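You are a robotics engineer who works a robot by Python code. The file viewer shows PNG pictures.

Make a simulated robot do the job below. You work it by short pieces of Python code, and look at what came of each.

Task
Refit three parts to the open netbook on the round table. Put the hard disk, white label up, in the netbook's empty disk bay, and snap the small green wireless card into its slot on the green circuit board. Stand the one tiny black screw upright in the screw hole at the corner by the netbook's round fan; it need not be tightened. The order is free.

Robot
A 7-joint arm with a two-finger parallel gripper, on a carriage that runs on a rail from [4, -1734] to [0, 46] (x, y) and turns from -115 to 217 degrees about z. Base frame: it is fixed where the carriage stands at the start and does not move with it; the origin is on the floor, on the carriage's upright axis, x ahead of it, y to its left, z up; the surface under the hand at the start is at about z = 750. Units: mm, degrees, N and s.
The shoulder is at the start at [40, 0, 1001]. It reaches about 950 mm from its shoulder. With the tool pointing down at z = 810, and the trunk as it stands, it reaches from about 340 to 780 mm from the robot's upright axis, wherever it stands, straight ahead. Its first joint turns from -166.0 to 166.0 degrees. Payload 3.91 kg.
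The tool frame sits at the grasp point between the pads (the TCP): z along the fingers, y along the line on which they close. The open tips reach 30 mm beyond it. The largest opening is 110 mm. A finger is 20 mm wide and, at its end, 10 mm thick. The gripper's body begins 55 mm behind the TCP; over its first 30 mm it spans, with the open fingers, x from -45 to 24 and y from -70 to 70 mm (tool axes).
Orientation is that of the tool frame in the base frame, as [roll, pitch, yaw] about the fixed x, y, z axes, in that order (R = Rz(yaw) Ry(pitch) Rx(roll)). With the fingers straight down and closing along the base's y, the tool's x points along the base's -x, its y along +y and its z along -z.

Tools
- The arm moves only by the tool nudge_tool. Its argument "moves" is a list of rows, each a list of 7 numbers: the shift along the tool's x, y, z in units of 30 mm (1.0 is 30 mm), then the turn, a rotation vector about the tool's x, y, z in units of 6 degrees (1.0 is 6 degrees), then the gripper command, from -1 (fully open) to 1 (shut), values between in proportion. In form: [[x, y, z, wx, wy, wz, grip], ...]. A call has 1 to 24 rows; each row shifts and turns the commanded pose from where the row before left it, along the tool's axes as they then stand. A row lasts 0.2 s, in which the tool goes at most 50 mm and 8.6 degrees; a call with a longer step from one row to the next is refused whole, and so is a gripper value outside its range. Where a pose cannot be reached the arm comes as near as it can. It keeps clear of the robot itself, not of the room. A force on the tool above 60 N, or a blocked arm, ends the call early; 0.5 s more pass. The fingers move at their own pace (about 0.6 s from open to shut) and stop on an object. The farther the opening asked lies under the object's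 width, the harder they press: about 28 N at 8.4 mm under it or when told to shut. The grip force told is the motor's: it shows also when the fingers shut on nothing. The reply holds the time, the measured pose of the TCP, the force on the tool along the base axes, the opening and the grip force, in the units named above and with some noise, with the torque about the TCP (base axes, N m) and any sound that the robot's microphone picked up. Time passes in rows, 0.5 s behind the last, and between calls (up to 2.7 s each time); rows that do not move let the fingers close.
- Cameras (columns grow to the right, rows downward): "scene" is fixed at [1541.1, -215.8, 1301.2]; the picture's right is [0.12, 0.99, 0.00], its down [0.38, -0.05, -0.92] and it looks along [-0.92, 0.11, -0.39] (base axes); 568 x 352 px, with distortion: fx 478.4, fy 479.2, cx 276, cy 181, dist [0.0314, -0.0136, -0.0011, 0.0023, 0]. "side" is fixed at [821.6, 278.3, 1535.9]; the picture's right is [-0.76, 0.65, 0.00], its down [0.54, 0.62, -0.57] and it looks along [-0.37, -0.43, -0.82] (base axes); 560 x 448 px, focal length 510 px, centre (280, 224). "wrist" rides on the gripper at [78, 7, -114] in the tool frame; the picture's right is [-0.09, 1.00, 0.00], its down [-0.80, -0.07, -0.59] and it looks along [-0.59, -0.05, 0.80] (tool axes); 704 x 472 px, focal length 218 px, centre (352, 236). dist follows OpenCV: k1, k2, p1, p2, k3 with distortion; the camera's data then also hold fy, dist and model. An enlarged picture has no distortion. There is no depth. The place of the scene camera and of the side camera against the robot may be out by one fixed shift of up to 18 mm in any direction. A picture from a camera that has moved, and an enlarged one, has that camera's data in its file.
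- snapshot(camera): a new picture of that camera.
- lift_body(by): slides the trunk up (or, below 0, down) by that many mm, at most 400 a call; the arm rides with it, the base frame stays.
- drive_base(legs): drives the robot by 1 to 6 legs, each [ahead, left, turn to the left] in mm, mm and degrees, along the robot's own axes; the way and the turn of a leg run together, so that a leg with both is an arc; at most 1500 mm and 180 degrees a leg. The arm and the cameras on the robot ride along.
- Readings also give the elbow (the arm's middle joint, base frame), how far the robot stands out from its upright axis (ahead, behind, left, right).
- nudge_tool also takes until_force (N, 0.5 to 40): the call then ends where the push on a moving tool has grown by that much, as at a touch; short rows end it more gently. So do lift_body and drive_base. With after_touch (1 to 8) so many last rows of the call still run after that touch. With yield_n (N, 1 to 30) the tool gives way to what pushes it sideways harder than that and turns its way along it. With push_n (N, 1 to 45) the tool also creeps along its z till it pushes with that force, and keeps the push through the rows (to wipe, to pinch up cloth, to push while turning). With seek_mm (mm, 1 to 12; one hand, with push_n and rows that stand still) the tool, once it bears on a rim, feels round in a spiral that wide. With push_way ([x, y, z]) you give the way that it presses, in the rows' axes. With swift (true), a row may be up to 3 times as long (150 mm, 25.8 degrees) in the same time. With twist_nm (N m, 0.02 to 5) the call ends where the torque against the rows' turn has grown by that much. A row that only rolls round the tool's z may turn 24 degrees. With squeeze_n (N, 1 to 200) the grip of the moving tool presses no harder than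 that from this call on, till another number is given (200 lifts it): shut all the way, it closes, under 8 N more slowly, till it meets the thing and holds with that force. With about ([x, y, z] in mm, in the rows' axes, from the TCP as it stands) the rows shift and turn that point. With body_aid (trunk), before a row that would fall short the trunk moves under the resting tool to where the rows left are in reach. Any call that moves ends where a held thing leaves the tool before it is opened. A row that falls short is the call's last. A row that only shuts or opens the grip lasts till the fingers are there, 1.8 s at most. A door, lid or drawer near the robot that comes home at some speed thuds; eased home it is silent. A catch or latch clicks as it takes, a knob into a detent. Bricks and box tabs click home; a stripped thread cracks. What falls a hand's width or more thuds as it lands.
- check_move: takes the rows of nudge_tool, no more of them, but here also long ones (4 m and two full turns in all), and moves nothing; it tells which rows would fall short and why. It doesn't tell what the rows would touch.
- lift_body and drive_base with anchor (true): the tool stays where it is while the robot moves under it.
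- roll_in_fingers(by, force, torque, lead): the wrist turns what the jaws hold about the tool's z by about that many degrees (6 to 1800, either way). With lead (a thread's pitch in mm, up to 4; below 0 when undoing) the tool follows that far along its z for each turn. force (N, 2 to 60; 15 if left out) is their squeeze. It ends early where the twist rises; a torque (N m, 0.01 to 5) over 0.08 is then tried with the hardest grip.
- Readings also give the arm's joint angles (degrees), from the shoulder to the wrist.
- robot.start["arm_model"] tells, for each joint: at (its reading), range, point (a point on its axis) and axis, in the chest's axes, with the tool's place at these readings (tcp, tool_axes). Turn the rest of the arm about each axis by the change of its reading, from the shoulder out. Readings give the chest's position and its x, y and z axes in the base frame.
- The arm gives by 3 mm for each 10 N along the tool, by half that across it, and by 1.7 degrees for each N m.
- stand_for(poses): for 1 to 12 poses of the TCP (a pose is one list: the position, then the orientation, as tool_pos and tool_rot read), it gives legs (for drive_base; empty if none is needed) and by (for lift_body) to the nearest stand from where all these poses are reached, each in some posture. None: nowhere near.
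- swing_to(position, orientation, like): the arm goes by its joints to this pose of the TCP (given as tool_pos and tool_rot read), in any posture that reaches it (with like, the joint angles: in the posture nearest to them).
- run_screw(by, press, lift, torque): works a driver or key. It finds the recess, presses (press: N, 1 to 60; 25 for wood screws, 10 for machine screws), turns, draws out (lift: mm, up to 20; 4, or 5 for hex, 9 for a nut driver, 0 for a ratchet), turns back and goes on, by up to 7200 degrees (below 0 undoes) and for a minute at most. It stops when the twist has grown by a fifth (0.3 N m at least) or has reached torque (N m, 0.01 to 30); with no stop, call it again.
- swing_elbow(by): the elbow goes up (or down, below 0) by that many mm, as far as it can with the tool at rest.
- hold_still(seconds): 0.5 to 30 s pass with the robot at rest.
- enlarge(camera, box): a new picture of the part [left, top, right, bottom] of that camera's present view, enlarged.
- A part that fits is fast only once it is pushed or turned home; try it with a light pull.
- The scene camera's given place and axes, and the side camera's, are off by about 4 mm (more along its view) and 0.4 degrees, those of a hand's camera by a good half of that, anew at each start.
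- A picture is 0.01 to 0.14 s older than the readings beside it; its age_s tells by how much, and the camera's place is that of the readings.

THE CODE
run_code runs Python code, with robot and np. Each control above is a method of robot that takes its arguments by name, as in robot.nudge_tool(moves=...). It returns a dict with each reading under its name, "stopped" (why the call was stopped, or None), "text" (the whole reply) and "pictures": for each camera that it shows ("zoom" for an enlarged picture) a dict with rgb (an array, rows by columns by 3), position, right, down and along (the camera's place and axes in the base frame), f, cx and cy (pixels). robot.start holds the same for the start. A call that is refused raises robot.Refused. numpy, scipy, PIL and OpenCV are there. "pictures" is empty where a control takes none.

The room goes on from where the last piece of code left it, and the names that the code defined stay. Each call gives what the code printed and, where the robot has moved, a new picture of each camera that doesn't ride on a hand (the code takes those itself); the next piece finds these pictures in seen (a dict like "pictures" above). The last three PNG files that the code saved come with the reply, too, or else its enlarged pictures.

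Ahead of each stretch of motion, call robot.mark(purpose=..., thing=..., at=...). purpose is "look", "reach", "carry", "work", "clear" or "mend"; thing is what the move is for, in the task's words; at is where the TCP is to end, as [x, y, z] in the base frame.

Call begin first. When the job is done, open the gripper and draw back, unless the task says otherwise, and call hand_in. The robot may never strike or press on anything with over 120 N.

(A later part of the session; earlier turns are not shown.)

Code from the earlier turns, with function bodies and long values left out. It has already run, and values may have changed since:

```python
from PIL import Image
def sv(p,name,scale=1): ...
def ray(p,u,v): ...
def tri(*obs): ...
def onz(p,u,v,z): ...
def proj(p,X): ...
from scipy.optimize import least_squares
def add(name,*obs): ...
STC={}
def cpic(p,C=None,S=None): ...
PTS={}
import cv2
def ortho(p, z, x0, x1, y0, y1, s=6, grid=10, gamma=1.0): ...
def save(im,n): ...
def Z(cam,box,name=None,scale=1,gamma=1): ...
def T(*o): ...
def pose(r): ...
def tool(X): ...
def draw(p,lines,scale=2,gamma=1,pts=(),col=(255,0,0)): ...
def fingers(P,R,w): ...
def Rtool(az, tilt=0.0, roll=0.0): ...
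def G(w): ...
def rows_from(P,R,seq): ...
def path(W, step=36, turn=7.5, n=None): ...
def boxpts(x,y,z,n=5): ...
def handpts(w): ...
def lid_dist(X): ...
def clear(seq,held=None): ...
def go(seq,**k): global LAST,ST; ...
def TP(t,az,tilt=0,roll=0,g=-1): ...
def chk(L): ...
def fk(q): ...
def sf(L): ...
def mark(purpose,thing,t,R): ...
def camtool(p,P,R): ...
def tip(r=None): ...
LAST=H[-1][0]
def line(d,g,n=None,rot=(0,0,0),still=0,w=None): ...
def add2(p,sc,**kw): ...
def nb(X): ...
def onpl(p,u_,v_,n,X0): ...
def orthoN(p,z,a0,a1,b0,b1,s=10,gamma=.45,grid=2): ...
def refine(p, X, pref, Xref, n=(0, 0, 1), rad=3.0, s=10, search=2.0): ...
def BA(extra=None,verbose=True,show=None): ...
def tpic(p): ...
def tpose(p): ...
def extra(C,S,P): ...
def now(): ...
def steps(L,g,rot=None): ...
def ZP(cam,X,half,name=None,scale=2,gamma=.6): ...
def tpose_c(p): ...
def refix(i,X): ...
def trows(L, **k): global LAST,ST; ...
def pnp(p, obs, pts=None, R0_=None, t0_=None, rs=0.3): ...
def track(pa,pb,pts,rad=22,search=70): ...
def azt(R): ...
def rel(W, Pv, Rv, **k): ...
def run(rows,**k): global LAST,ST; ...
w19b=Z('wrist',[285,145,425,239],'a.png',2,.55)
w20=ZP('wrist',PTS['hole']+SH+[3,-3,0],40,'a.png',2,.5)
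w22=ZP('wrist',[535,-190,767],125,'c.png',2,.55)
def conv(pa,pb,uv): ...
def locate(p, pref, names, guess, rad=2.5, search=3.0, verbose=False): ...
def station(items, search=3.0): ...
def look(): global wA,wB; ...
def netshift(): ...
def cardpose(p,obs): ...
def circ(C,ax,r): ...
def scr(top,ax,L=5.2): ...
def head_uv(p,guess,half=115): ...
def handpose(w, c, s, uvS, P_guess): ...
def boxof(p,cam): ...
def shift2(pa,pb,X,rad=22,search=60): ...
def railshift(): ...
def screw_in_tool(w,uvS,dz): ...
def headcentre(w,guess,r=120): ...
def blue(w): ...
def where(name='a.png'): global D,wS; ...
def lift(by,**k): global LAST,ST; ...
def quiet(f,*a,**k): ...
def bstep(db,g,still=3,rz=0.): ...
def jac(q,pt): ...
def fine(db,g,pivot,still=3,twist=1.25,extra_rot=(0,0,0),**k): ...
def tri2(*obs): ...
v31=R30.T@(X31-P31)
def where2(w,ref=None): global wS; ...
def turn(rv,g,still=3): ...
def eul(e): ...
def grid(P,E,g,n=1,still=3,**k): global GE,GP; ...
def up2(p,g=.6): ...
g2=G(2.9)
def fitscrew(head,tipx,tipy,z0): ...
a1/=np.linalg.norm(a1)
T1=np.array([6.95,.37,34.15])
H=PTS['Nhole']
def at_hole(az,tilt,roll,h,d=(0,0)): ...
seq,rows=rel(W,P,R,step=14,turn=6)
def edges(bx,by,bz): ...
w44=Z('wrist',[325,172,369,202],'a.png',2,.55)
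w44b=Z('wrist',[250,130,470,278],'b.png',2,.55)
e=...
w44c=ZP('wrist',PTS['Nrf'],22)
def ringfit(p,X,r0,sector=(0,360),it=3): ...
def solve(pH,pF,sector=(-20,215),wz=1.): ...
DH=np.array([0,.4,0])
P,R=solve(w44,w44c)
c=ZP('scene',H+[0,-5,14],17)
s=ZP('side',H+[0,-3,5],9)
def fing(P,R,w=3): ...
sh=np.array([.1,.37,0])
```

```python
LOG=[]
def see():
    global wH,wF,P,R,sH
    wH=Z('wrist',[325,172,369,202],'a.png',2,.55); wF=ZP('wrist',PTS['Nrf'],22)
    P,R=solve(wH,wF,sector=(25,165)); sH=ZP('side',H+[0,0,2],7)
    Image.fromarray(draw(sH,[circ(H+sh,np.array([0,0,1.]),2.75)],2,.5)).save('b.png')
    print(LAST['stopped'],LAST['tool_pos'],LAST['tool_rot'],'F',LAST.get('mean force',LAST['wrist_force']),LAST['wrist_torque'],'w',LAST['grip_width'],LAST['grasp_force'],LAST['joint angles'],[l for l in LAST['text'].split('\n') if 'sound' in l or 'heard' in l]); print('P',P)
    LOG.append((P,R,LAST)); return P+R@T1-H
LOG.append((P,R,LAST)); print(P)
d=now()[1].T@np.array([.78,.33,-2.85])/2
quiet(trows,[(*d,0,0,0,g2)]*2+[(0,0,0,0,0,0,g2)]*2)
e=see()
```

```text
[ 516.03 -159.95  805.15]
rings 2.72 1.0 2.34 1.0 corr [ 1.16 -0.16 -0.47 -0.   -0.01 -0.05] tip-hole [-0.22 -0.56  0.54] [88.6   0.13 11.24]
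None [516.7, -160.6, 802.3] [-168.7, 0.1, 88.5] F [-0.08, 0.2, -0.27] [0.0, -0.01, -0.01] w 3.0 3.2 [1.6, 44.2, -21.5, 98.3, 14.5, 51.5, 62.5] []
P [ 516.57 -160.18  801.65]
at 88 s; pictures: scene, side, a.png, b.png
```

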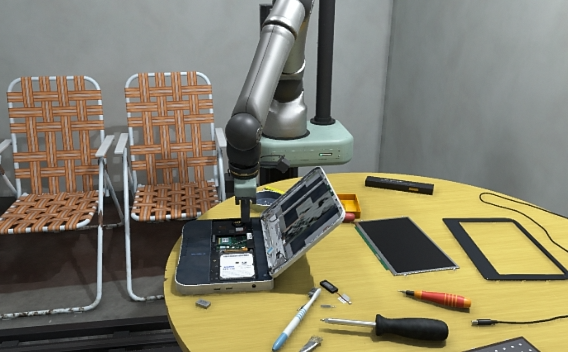

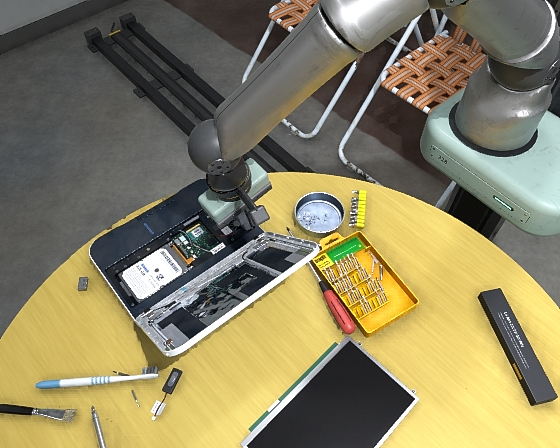

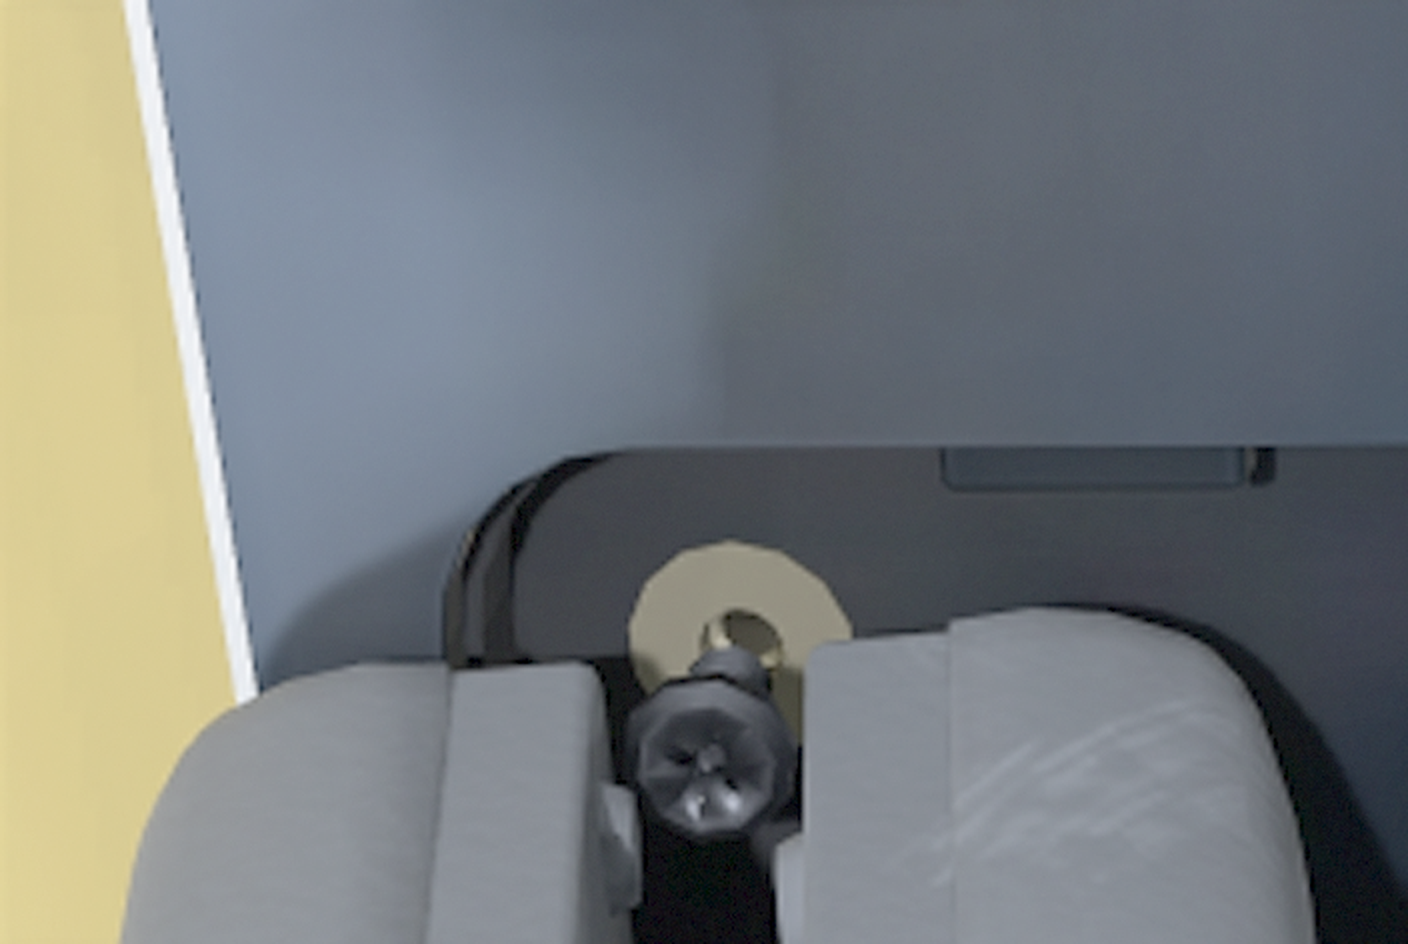

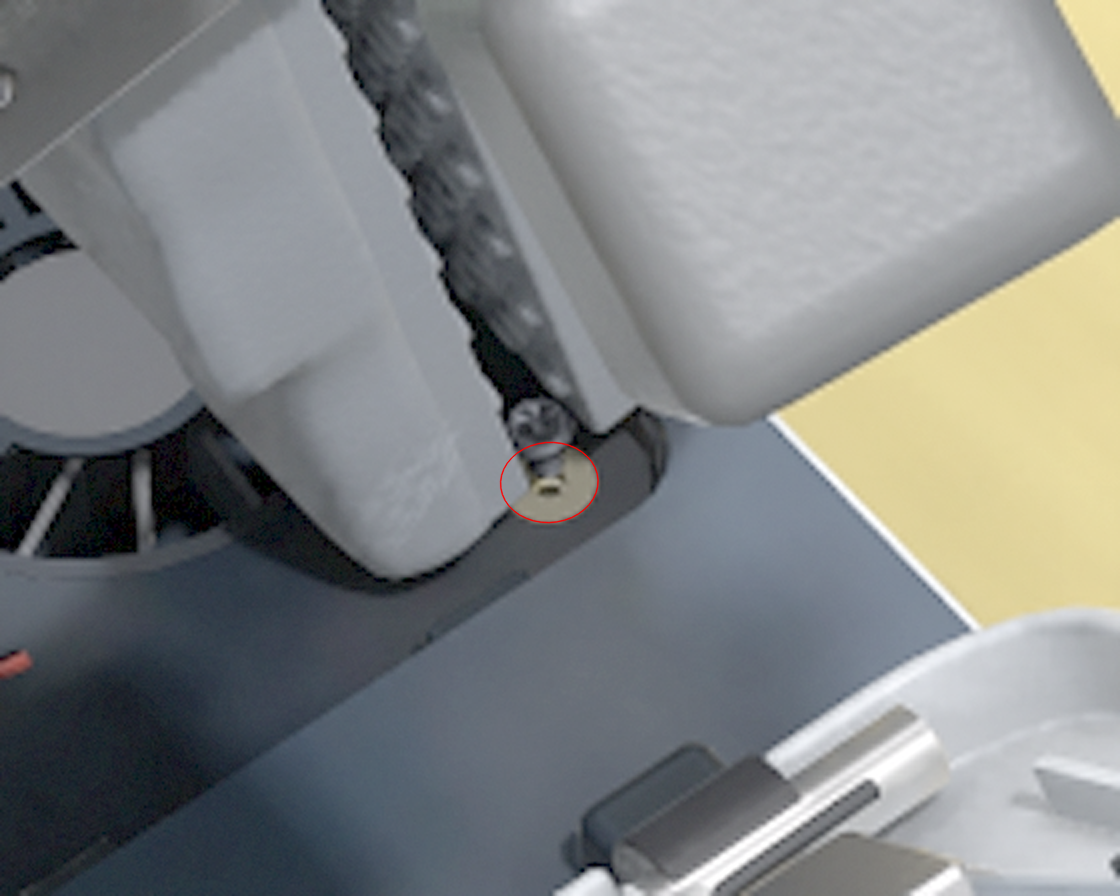

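```python
bstep([.2,.55,.1],g2,still=2); e=see()
```

```text
rings 2.76 0.98 2.33 0.98 corr [ 0.59 -1.5  -0.15 -0.   -0.   -0.  ] tip-hole [-0.1   0.64  0.67] [88.52  0.1  11.32]
None [517.4, -159.8, 802.0] [-168.7, 0.1, 88.5] F [0.35, -0.13, -0.1] [0.0, -0.01, -0.02] w 3.0 2.9 [1.5, 44.2, -21.5, 98.4, 14.5, 51.4, 62.5] []
P [ 516.73 -159.02  801.77]
at 89 s; pictures: scene, side, a.png, b.png
```

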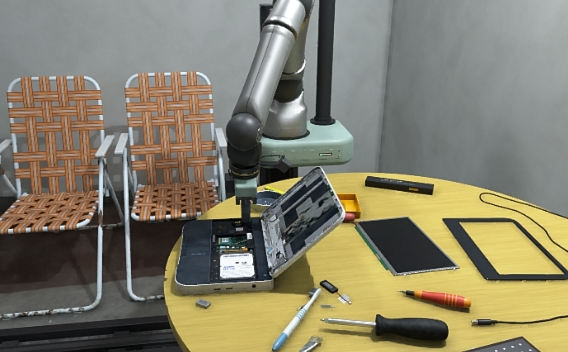

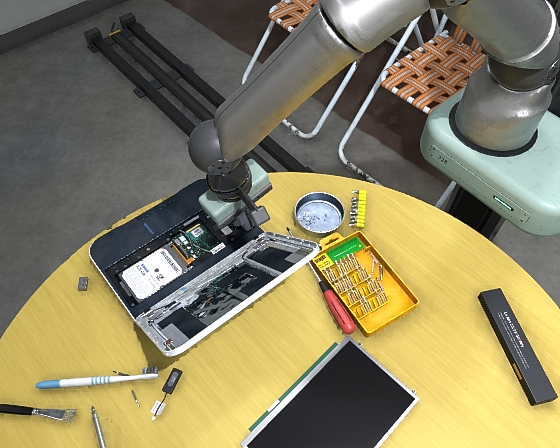

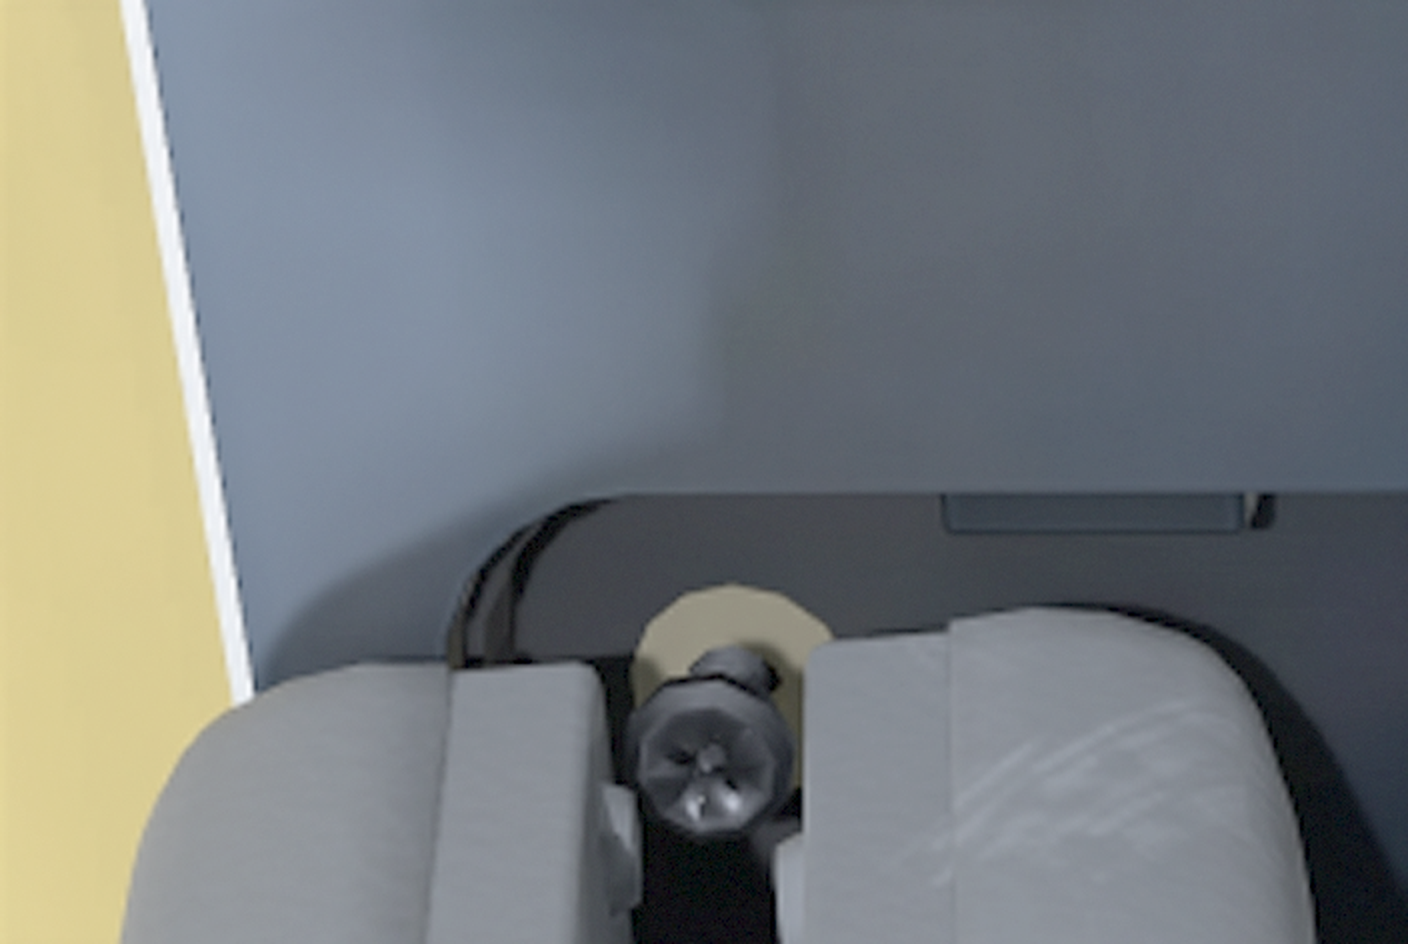

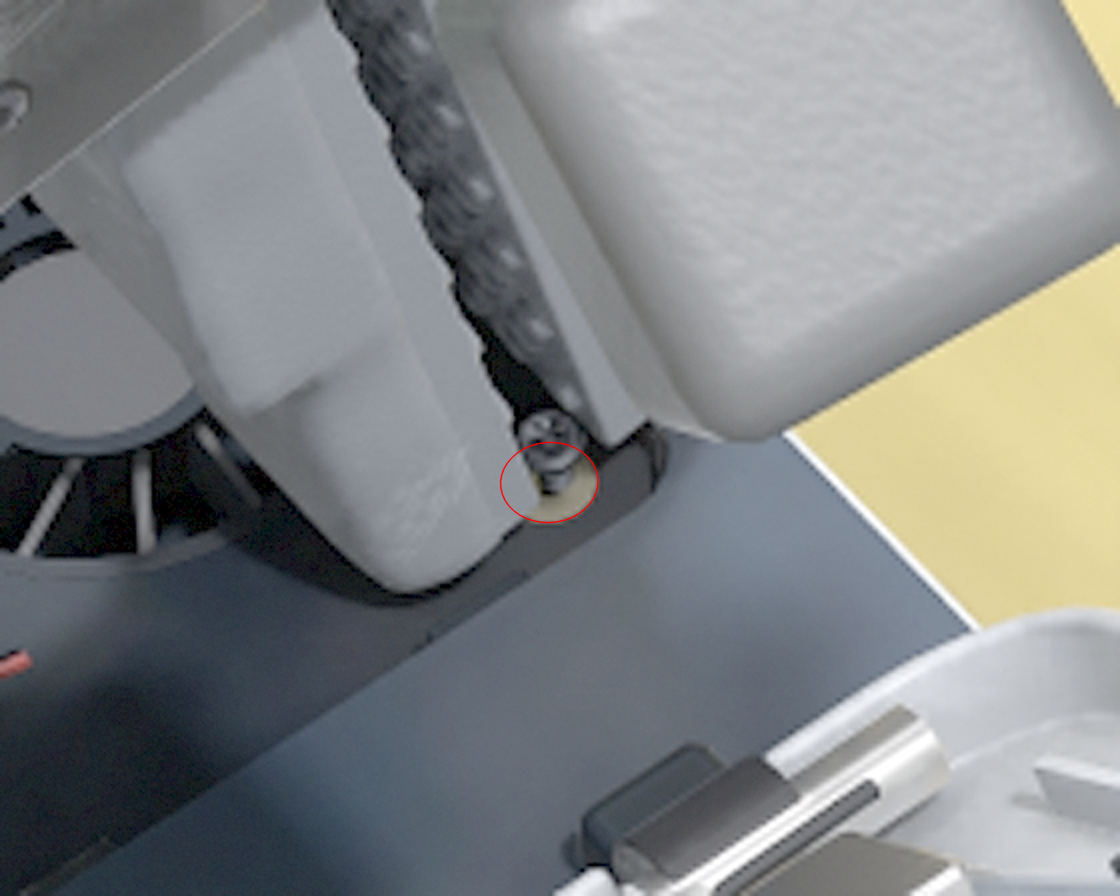

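```python
turn([0,-1,.7],g2,still=2); e=see()
```

```text
rings 2.7 1.0 2.33 1.0 corr [ 0.24  0.07 -0.06 -0.   -0.01 -0.06] tip-hole [-0.19 -0.04  0.48] [88.06  1.09 11.44]
None [517.4, -160.0, 802.1] [-168.6, 1.1, 88.0] F [-0.04, -0.17, 0.37] [0.0, 0.0, 0.03] w 3.0 2.7 [0.7, 44.3, -22.1, 98.5, 14.1, 51.2, 63.7] []
P [ 516.67 -159.17  801.68]
at 89 s; pictures: scene, side, a.png, b.png
```

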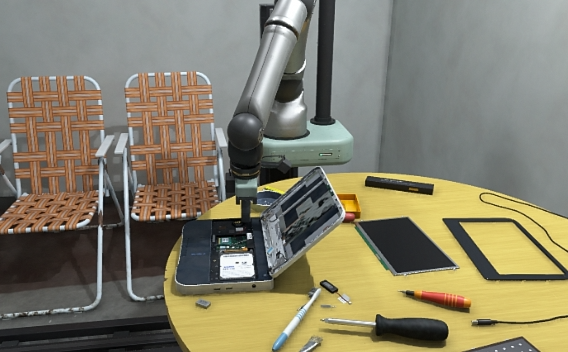

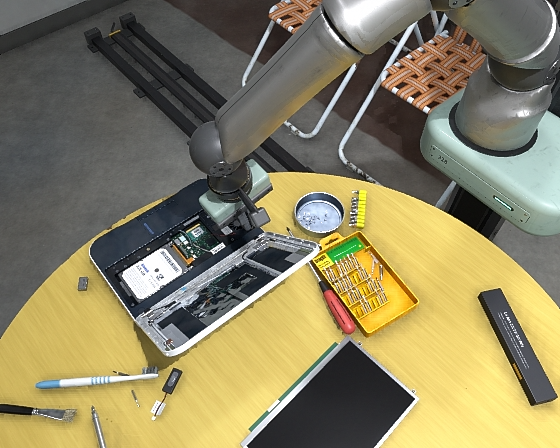

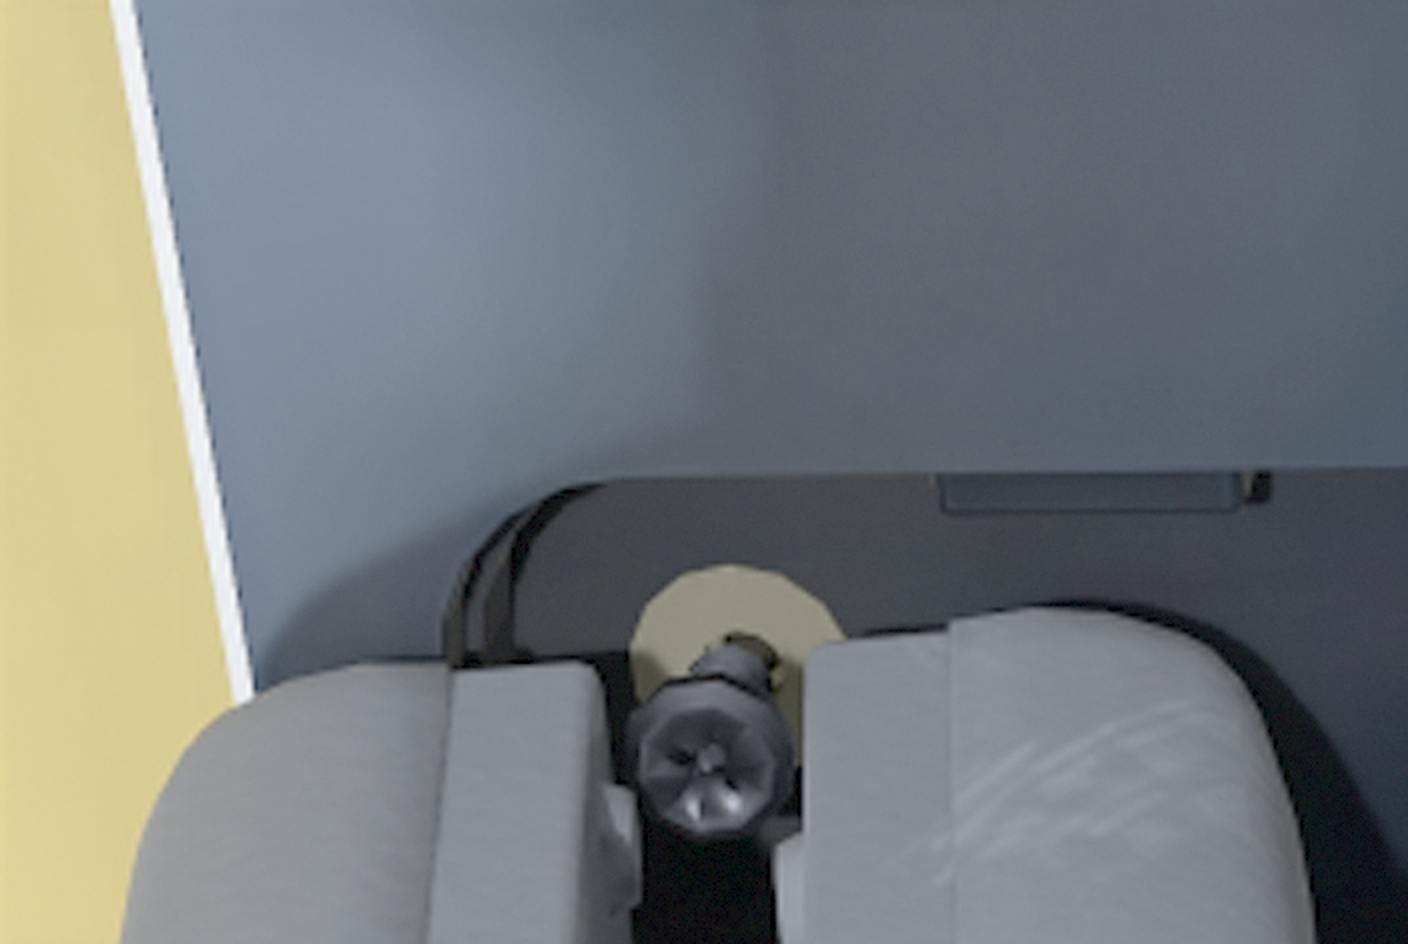

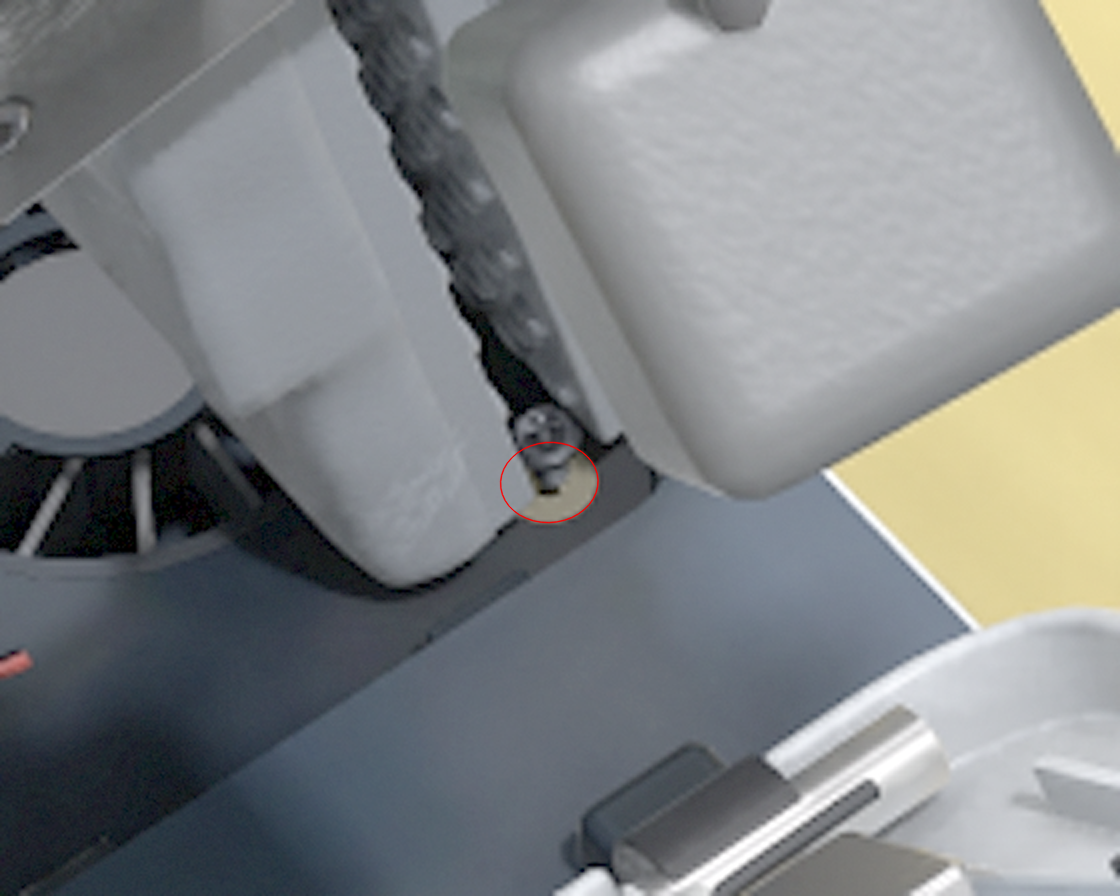

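```python
d=now()[1].T@np.array([0,0,-1.])
quiet(trows,[(0,0,0,0,0,1.,g2),(*d,0,0,0,g2)]+[(0,0,0,0,0,0,g2)]*3); e=see()
```

```text
rings 2.74 1.0 2.35 0.99 corr [ 0.14 -0.45 -1.36  0.    0.01  0.05] tip-hole [ 0.55 -0.39  0.47] [87.21  1.62 11.45]
None [517.4, -160.8, 802.3] [-168.6, 1.7, 87.3] F [0.07, 0.09, 0.14] [0.03, 0.01, 0.01] w 3.0 3.1 [0.3, 44.4, -22.5, 98.4, 14.1, 51.2, 64.7] []
P [ 517.34 -159.3   801.72]
at 91 s; pictures: scene, side, a.png, b.png
```

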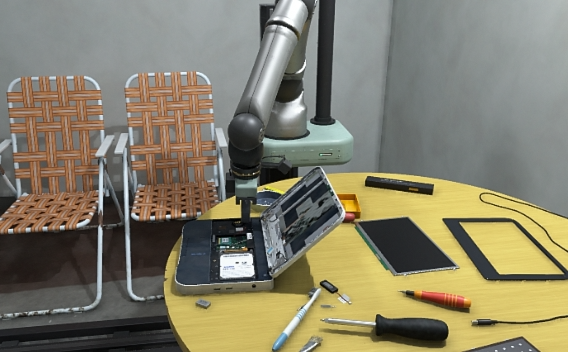

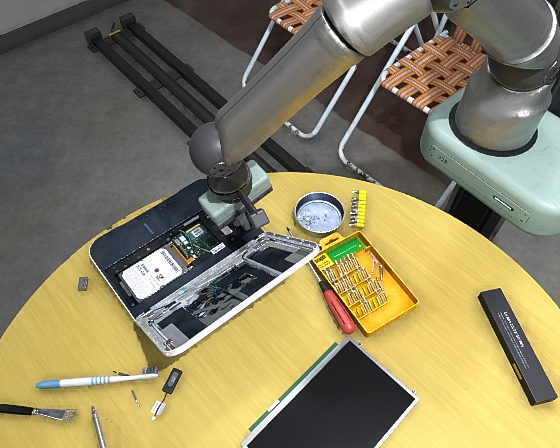

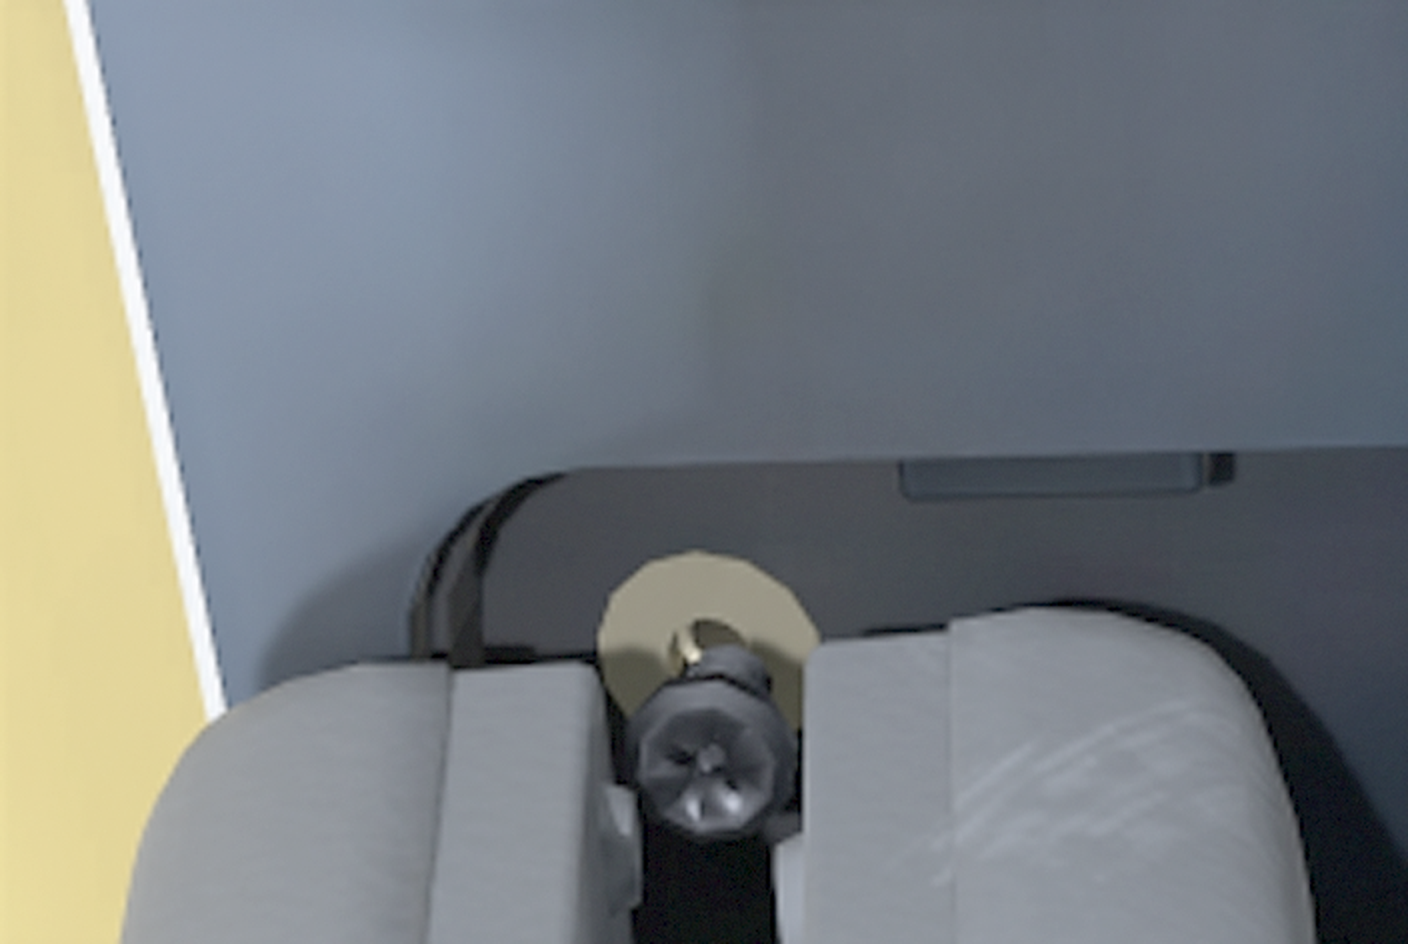

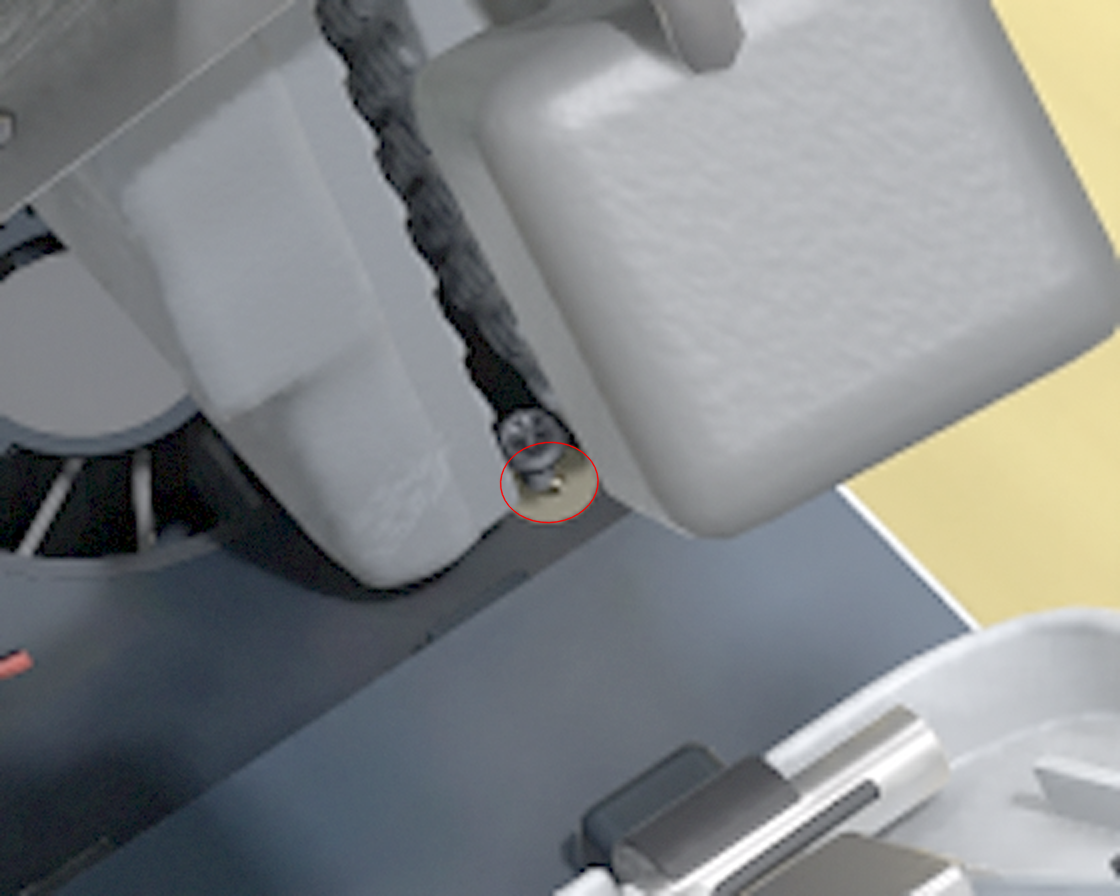

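```python
def step(db,rv,g,still=3,**k):
    d=now()[1].T@np.array(db,float)
    quiet(run,[[*[float(x)/30 for x in d],*[float(x)/6 for x in rv],g]]+[[0,0,0,0,0,0,g]]*still,**k)
step([-.5,0,0],[0,.55,0],g2); e=see()
```

```text
rings 2.73 1.0 2.34 0.99 corr [-0.23 -0.57 -1.07 -0.   -0.   -0.01] tip-hole [ 0.58 -0.31 -0.5 ] [87.24  1.12 11.41]
None [518.2, -159.3, 801.9] [-168.6, 1.2, 87.2] F [0.26, -0.22, -0.15] [0.01, -0.05, -0.03] w 3.0 3.4 [0.7, 44.5, -22.2, 98.3, 14.4, 51.3, 64.3] []
P [ 517.33 -159.51  800.7 ]
at 91 s; pictures: scene, side, a.png, b.png
```

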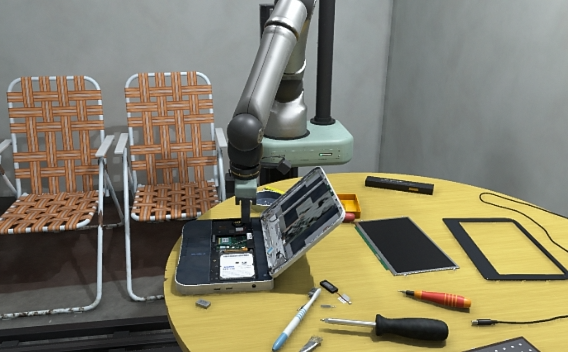

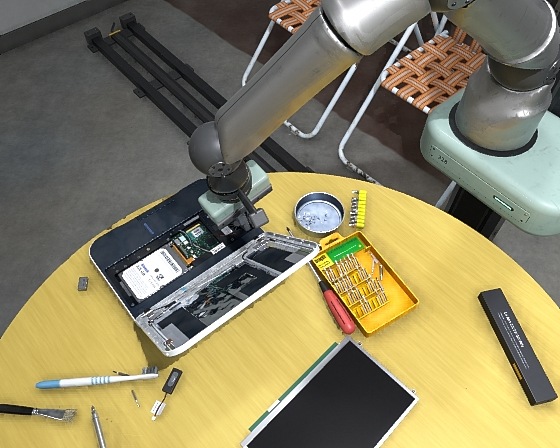

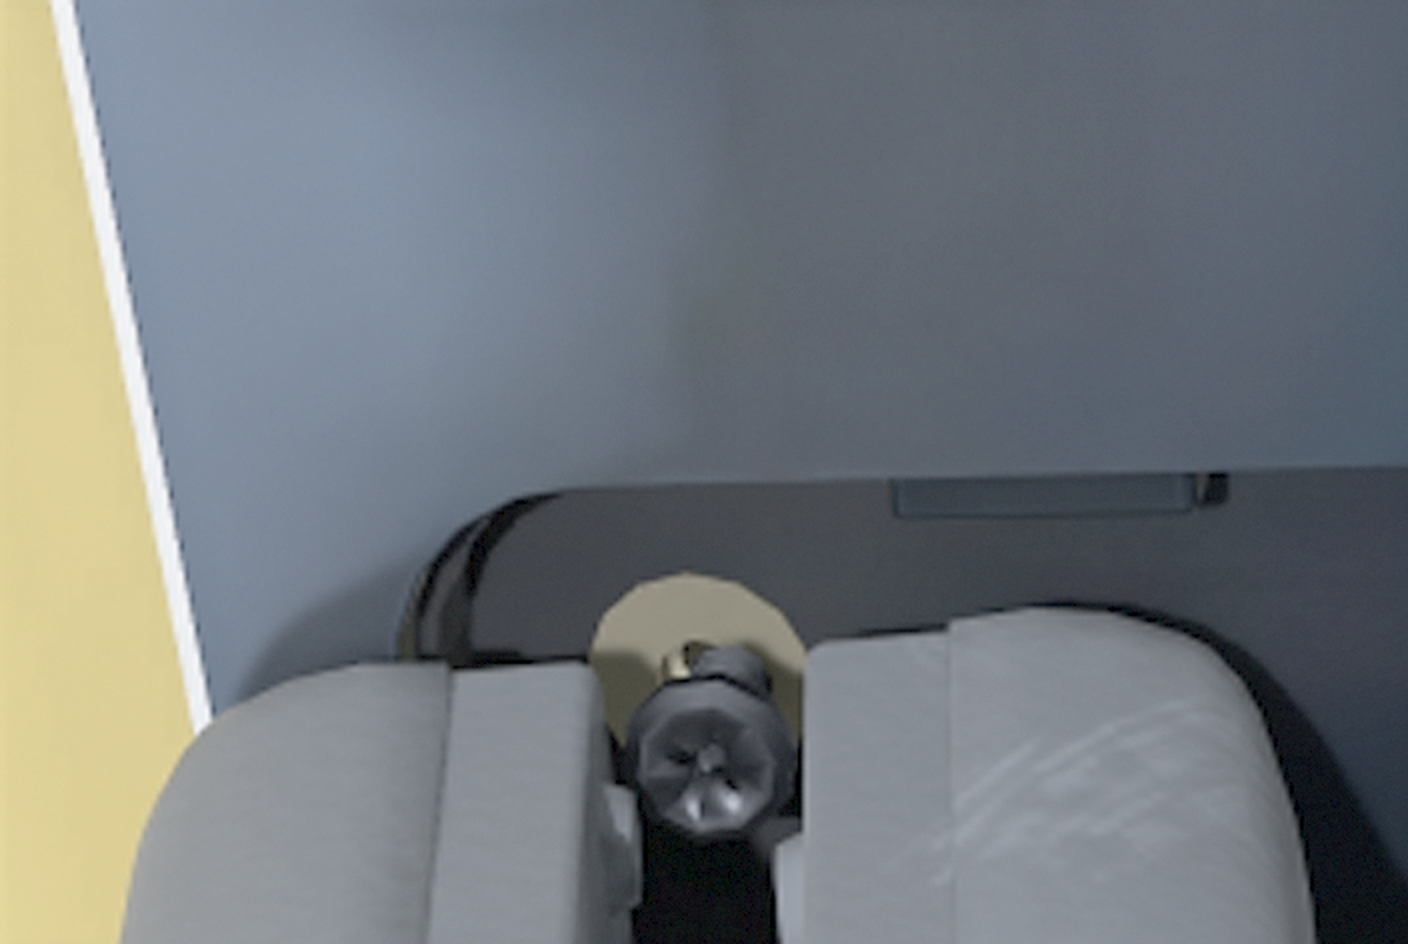

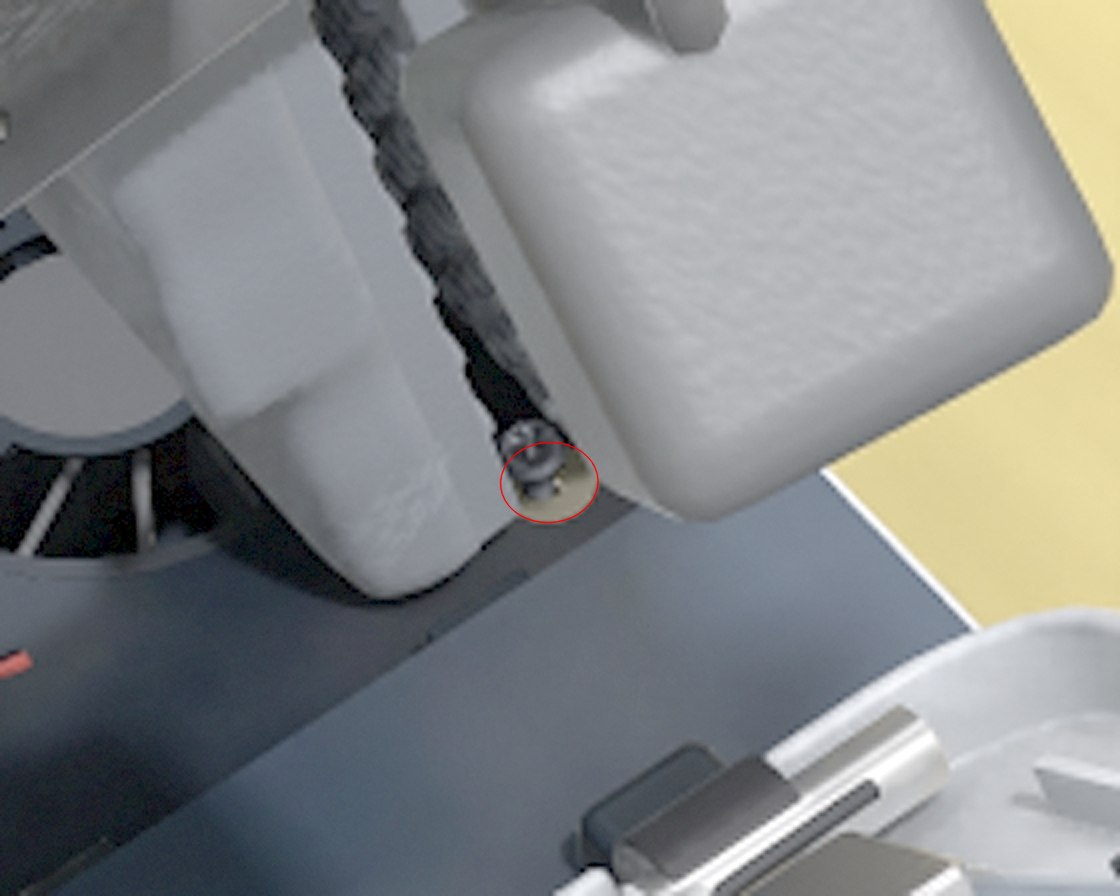

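```python
w50=wH
step([-.45,0,0],[0,0,0],g2); e=see()
```

```text
rings 2.72 0.98 2.34 0.99 corr [-0.15  0.31 -0.43  0.    0.    0.01] tip-hole [-0.43 -0.18 -0.35] [87.25  1.14 11.41]
None [516.9, -160.9, 801.6] [-168.6, 1.2, 87.2] F [-0.24, 0.06, 0.06] [0.0, -0.03, 0.02] w 3.0 2.9 [0.7, 44.4, -22.2, 98.5, 14.4, 51.2, 64.3] []
P [ 516.32 -159.36  800.86]
at 92 s; pictures: scene, side, a.png, b.png
```

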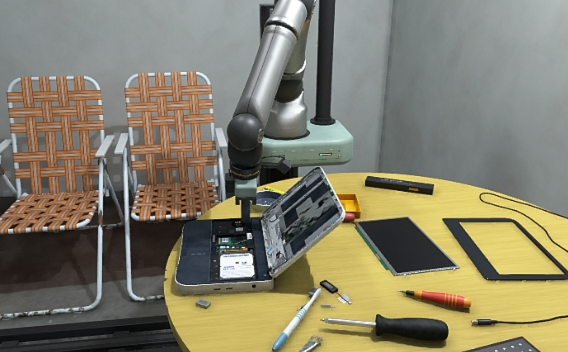

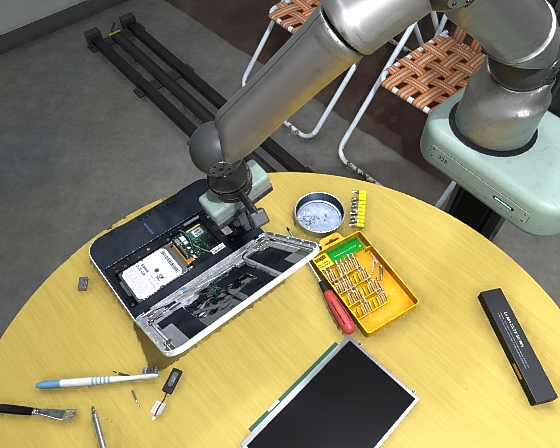

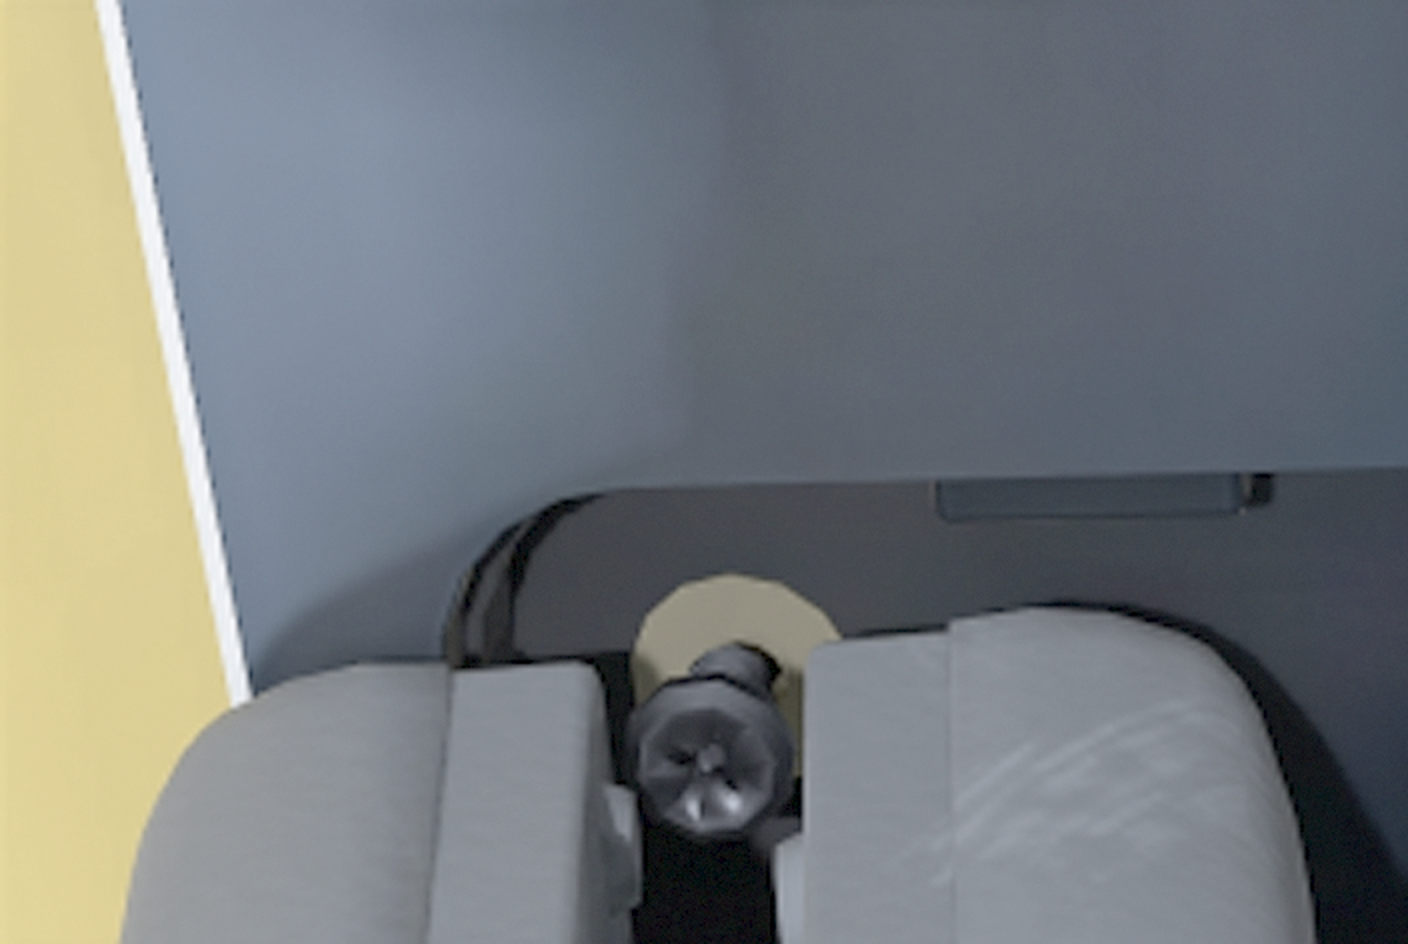

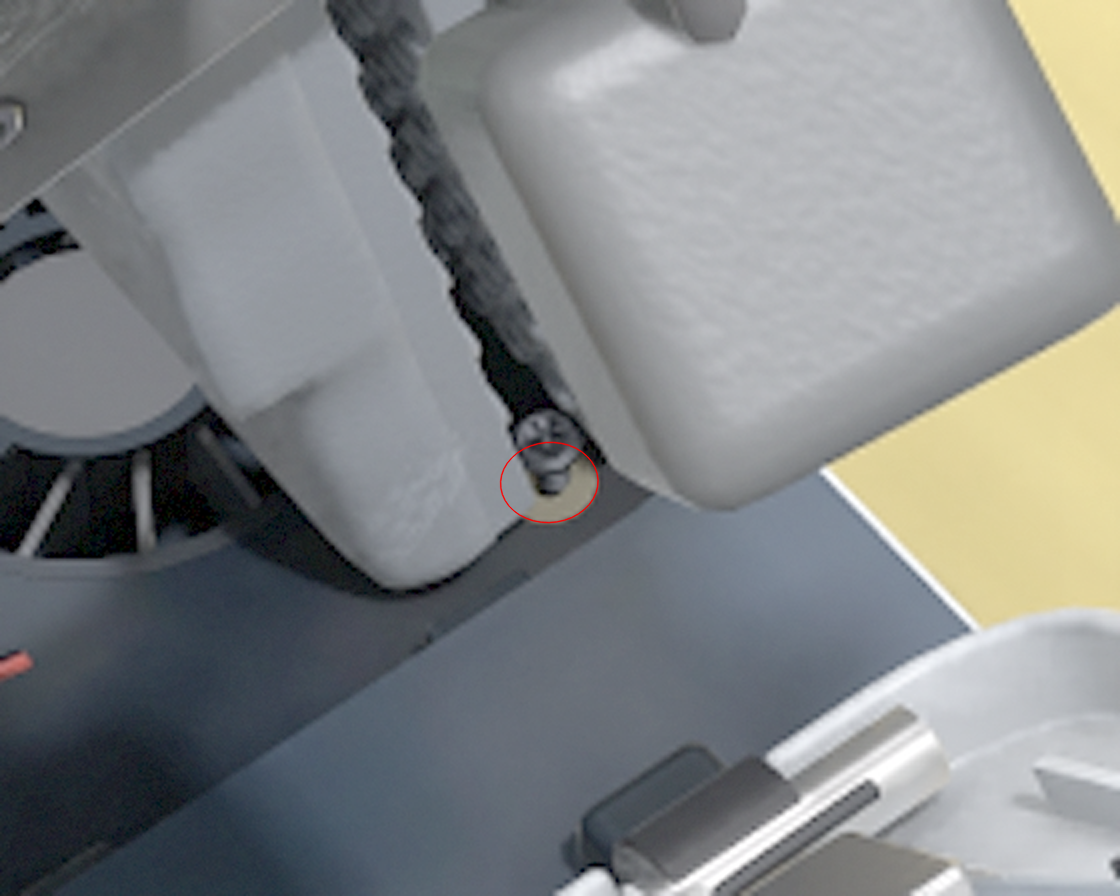

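```python
w51=wH
step([0,0,-1.],[0,0,0],g2); e=see()
```

```text
rings 2.72 0.98 2.33 0.98 corr [-0.13  0.31 -0.38  0.   -0.   -0.  ] tip-hole [-0.42 -0.17 -0.39] [87.24  1.14 11.41]
None [516.9, -160.9, 801.5] [-168.6, 1.2, 87.2] F [-0.16, 0.03, -0.23] [0.0, -0.02, 0.03] w 3.0 2.8 [0.7, 44.4, -22.2, 98.5, 14.4, 51.2, 64.3] []
P [ 516.32 -159.36  800.82]
at 93 s; pictures: scene, side, a.png, b.png
```

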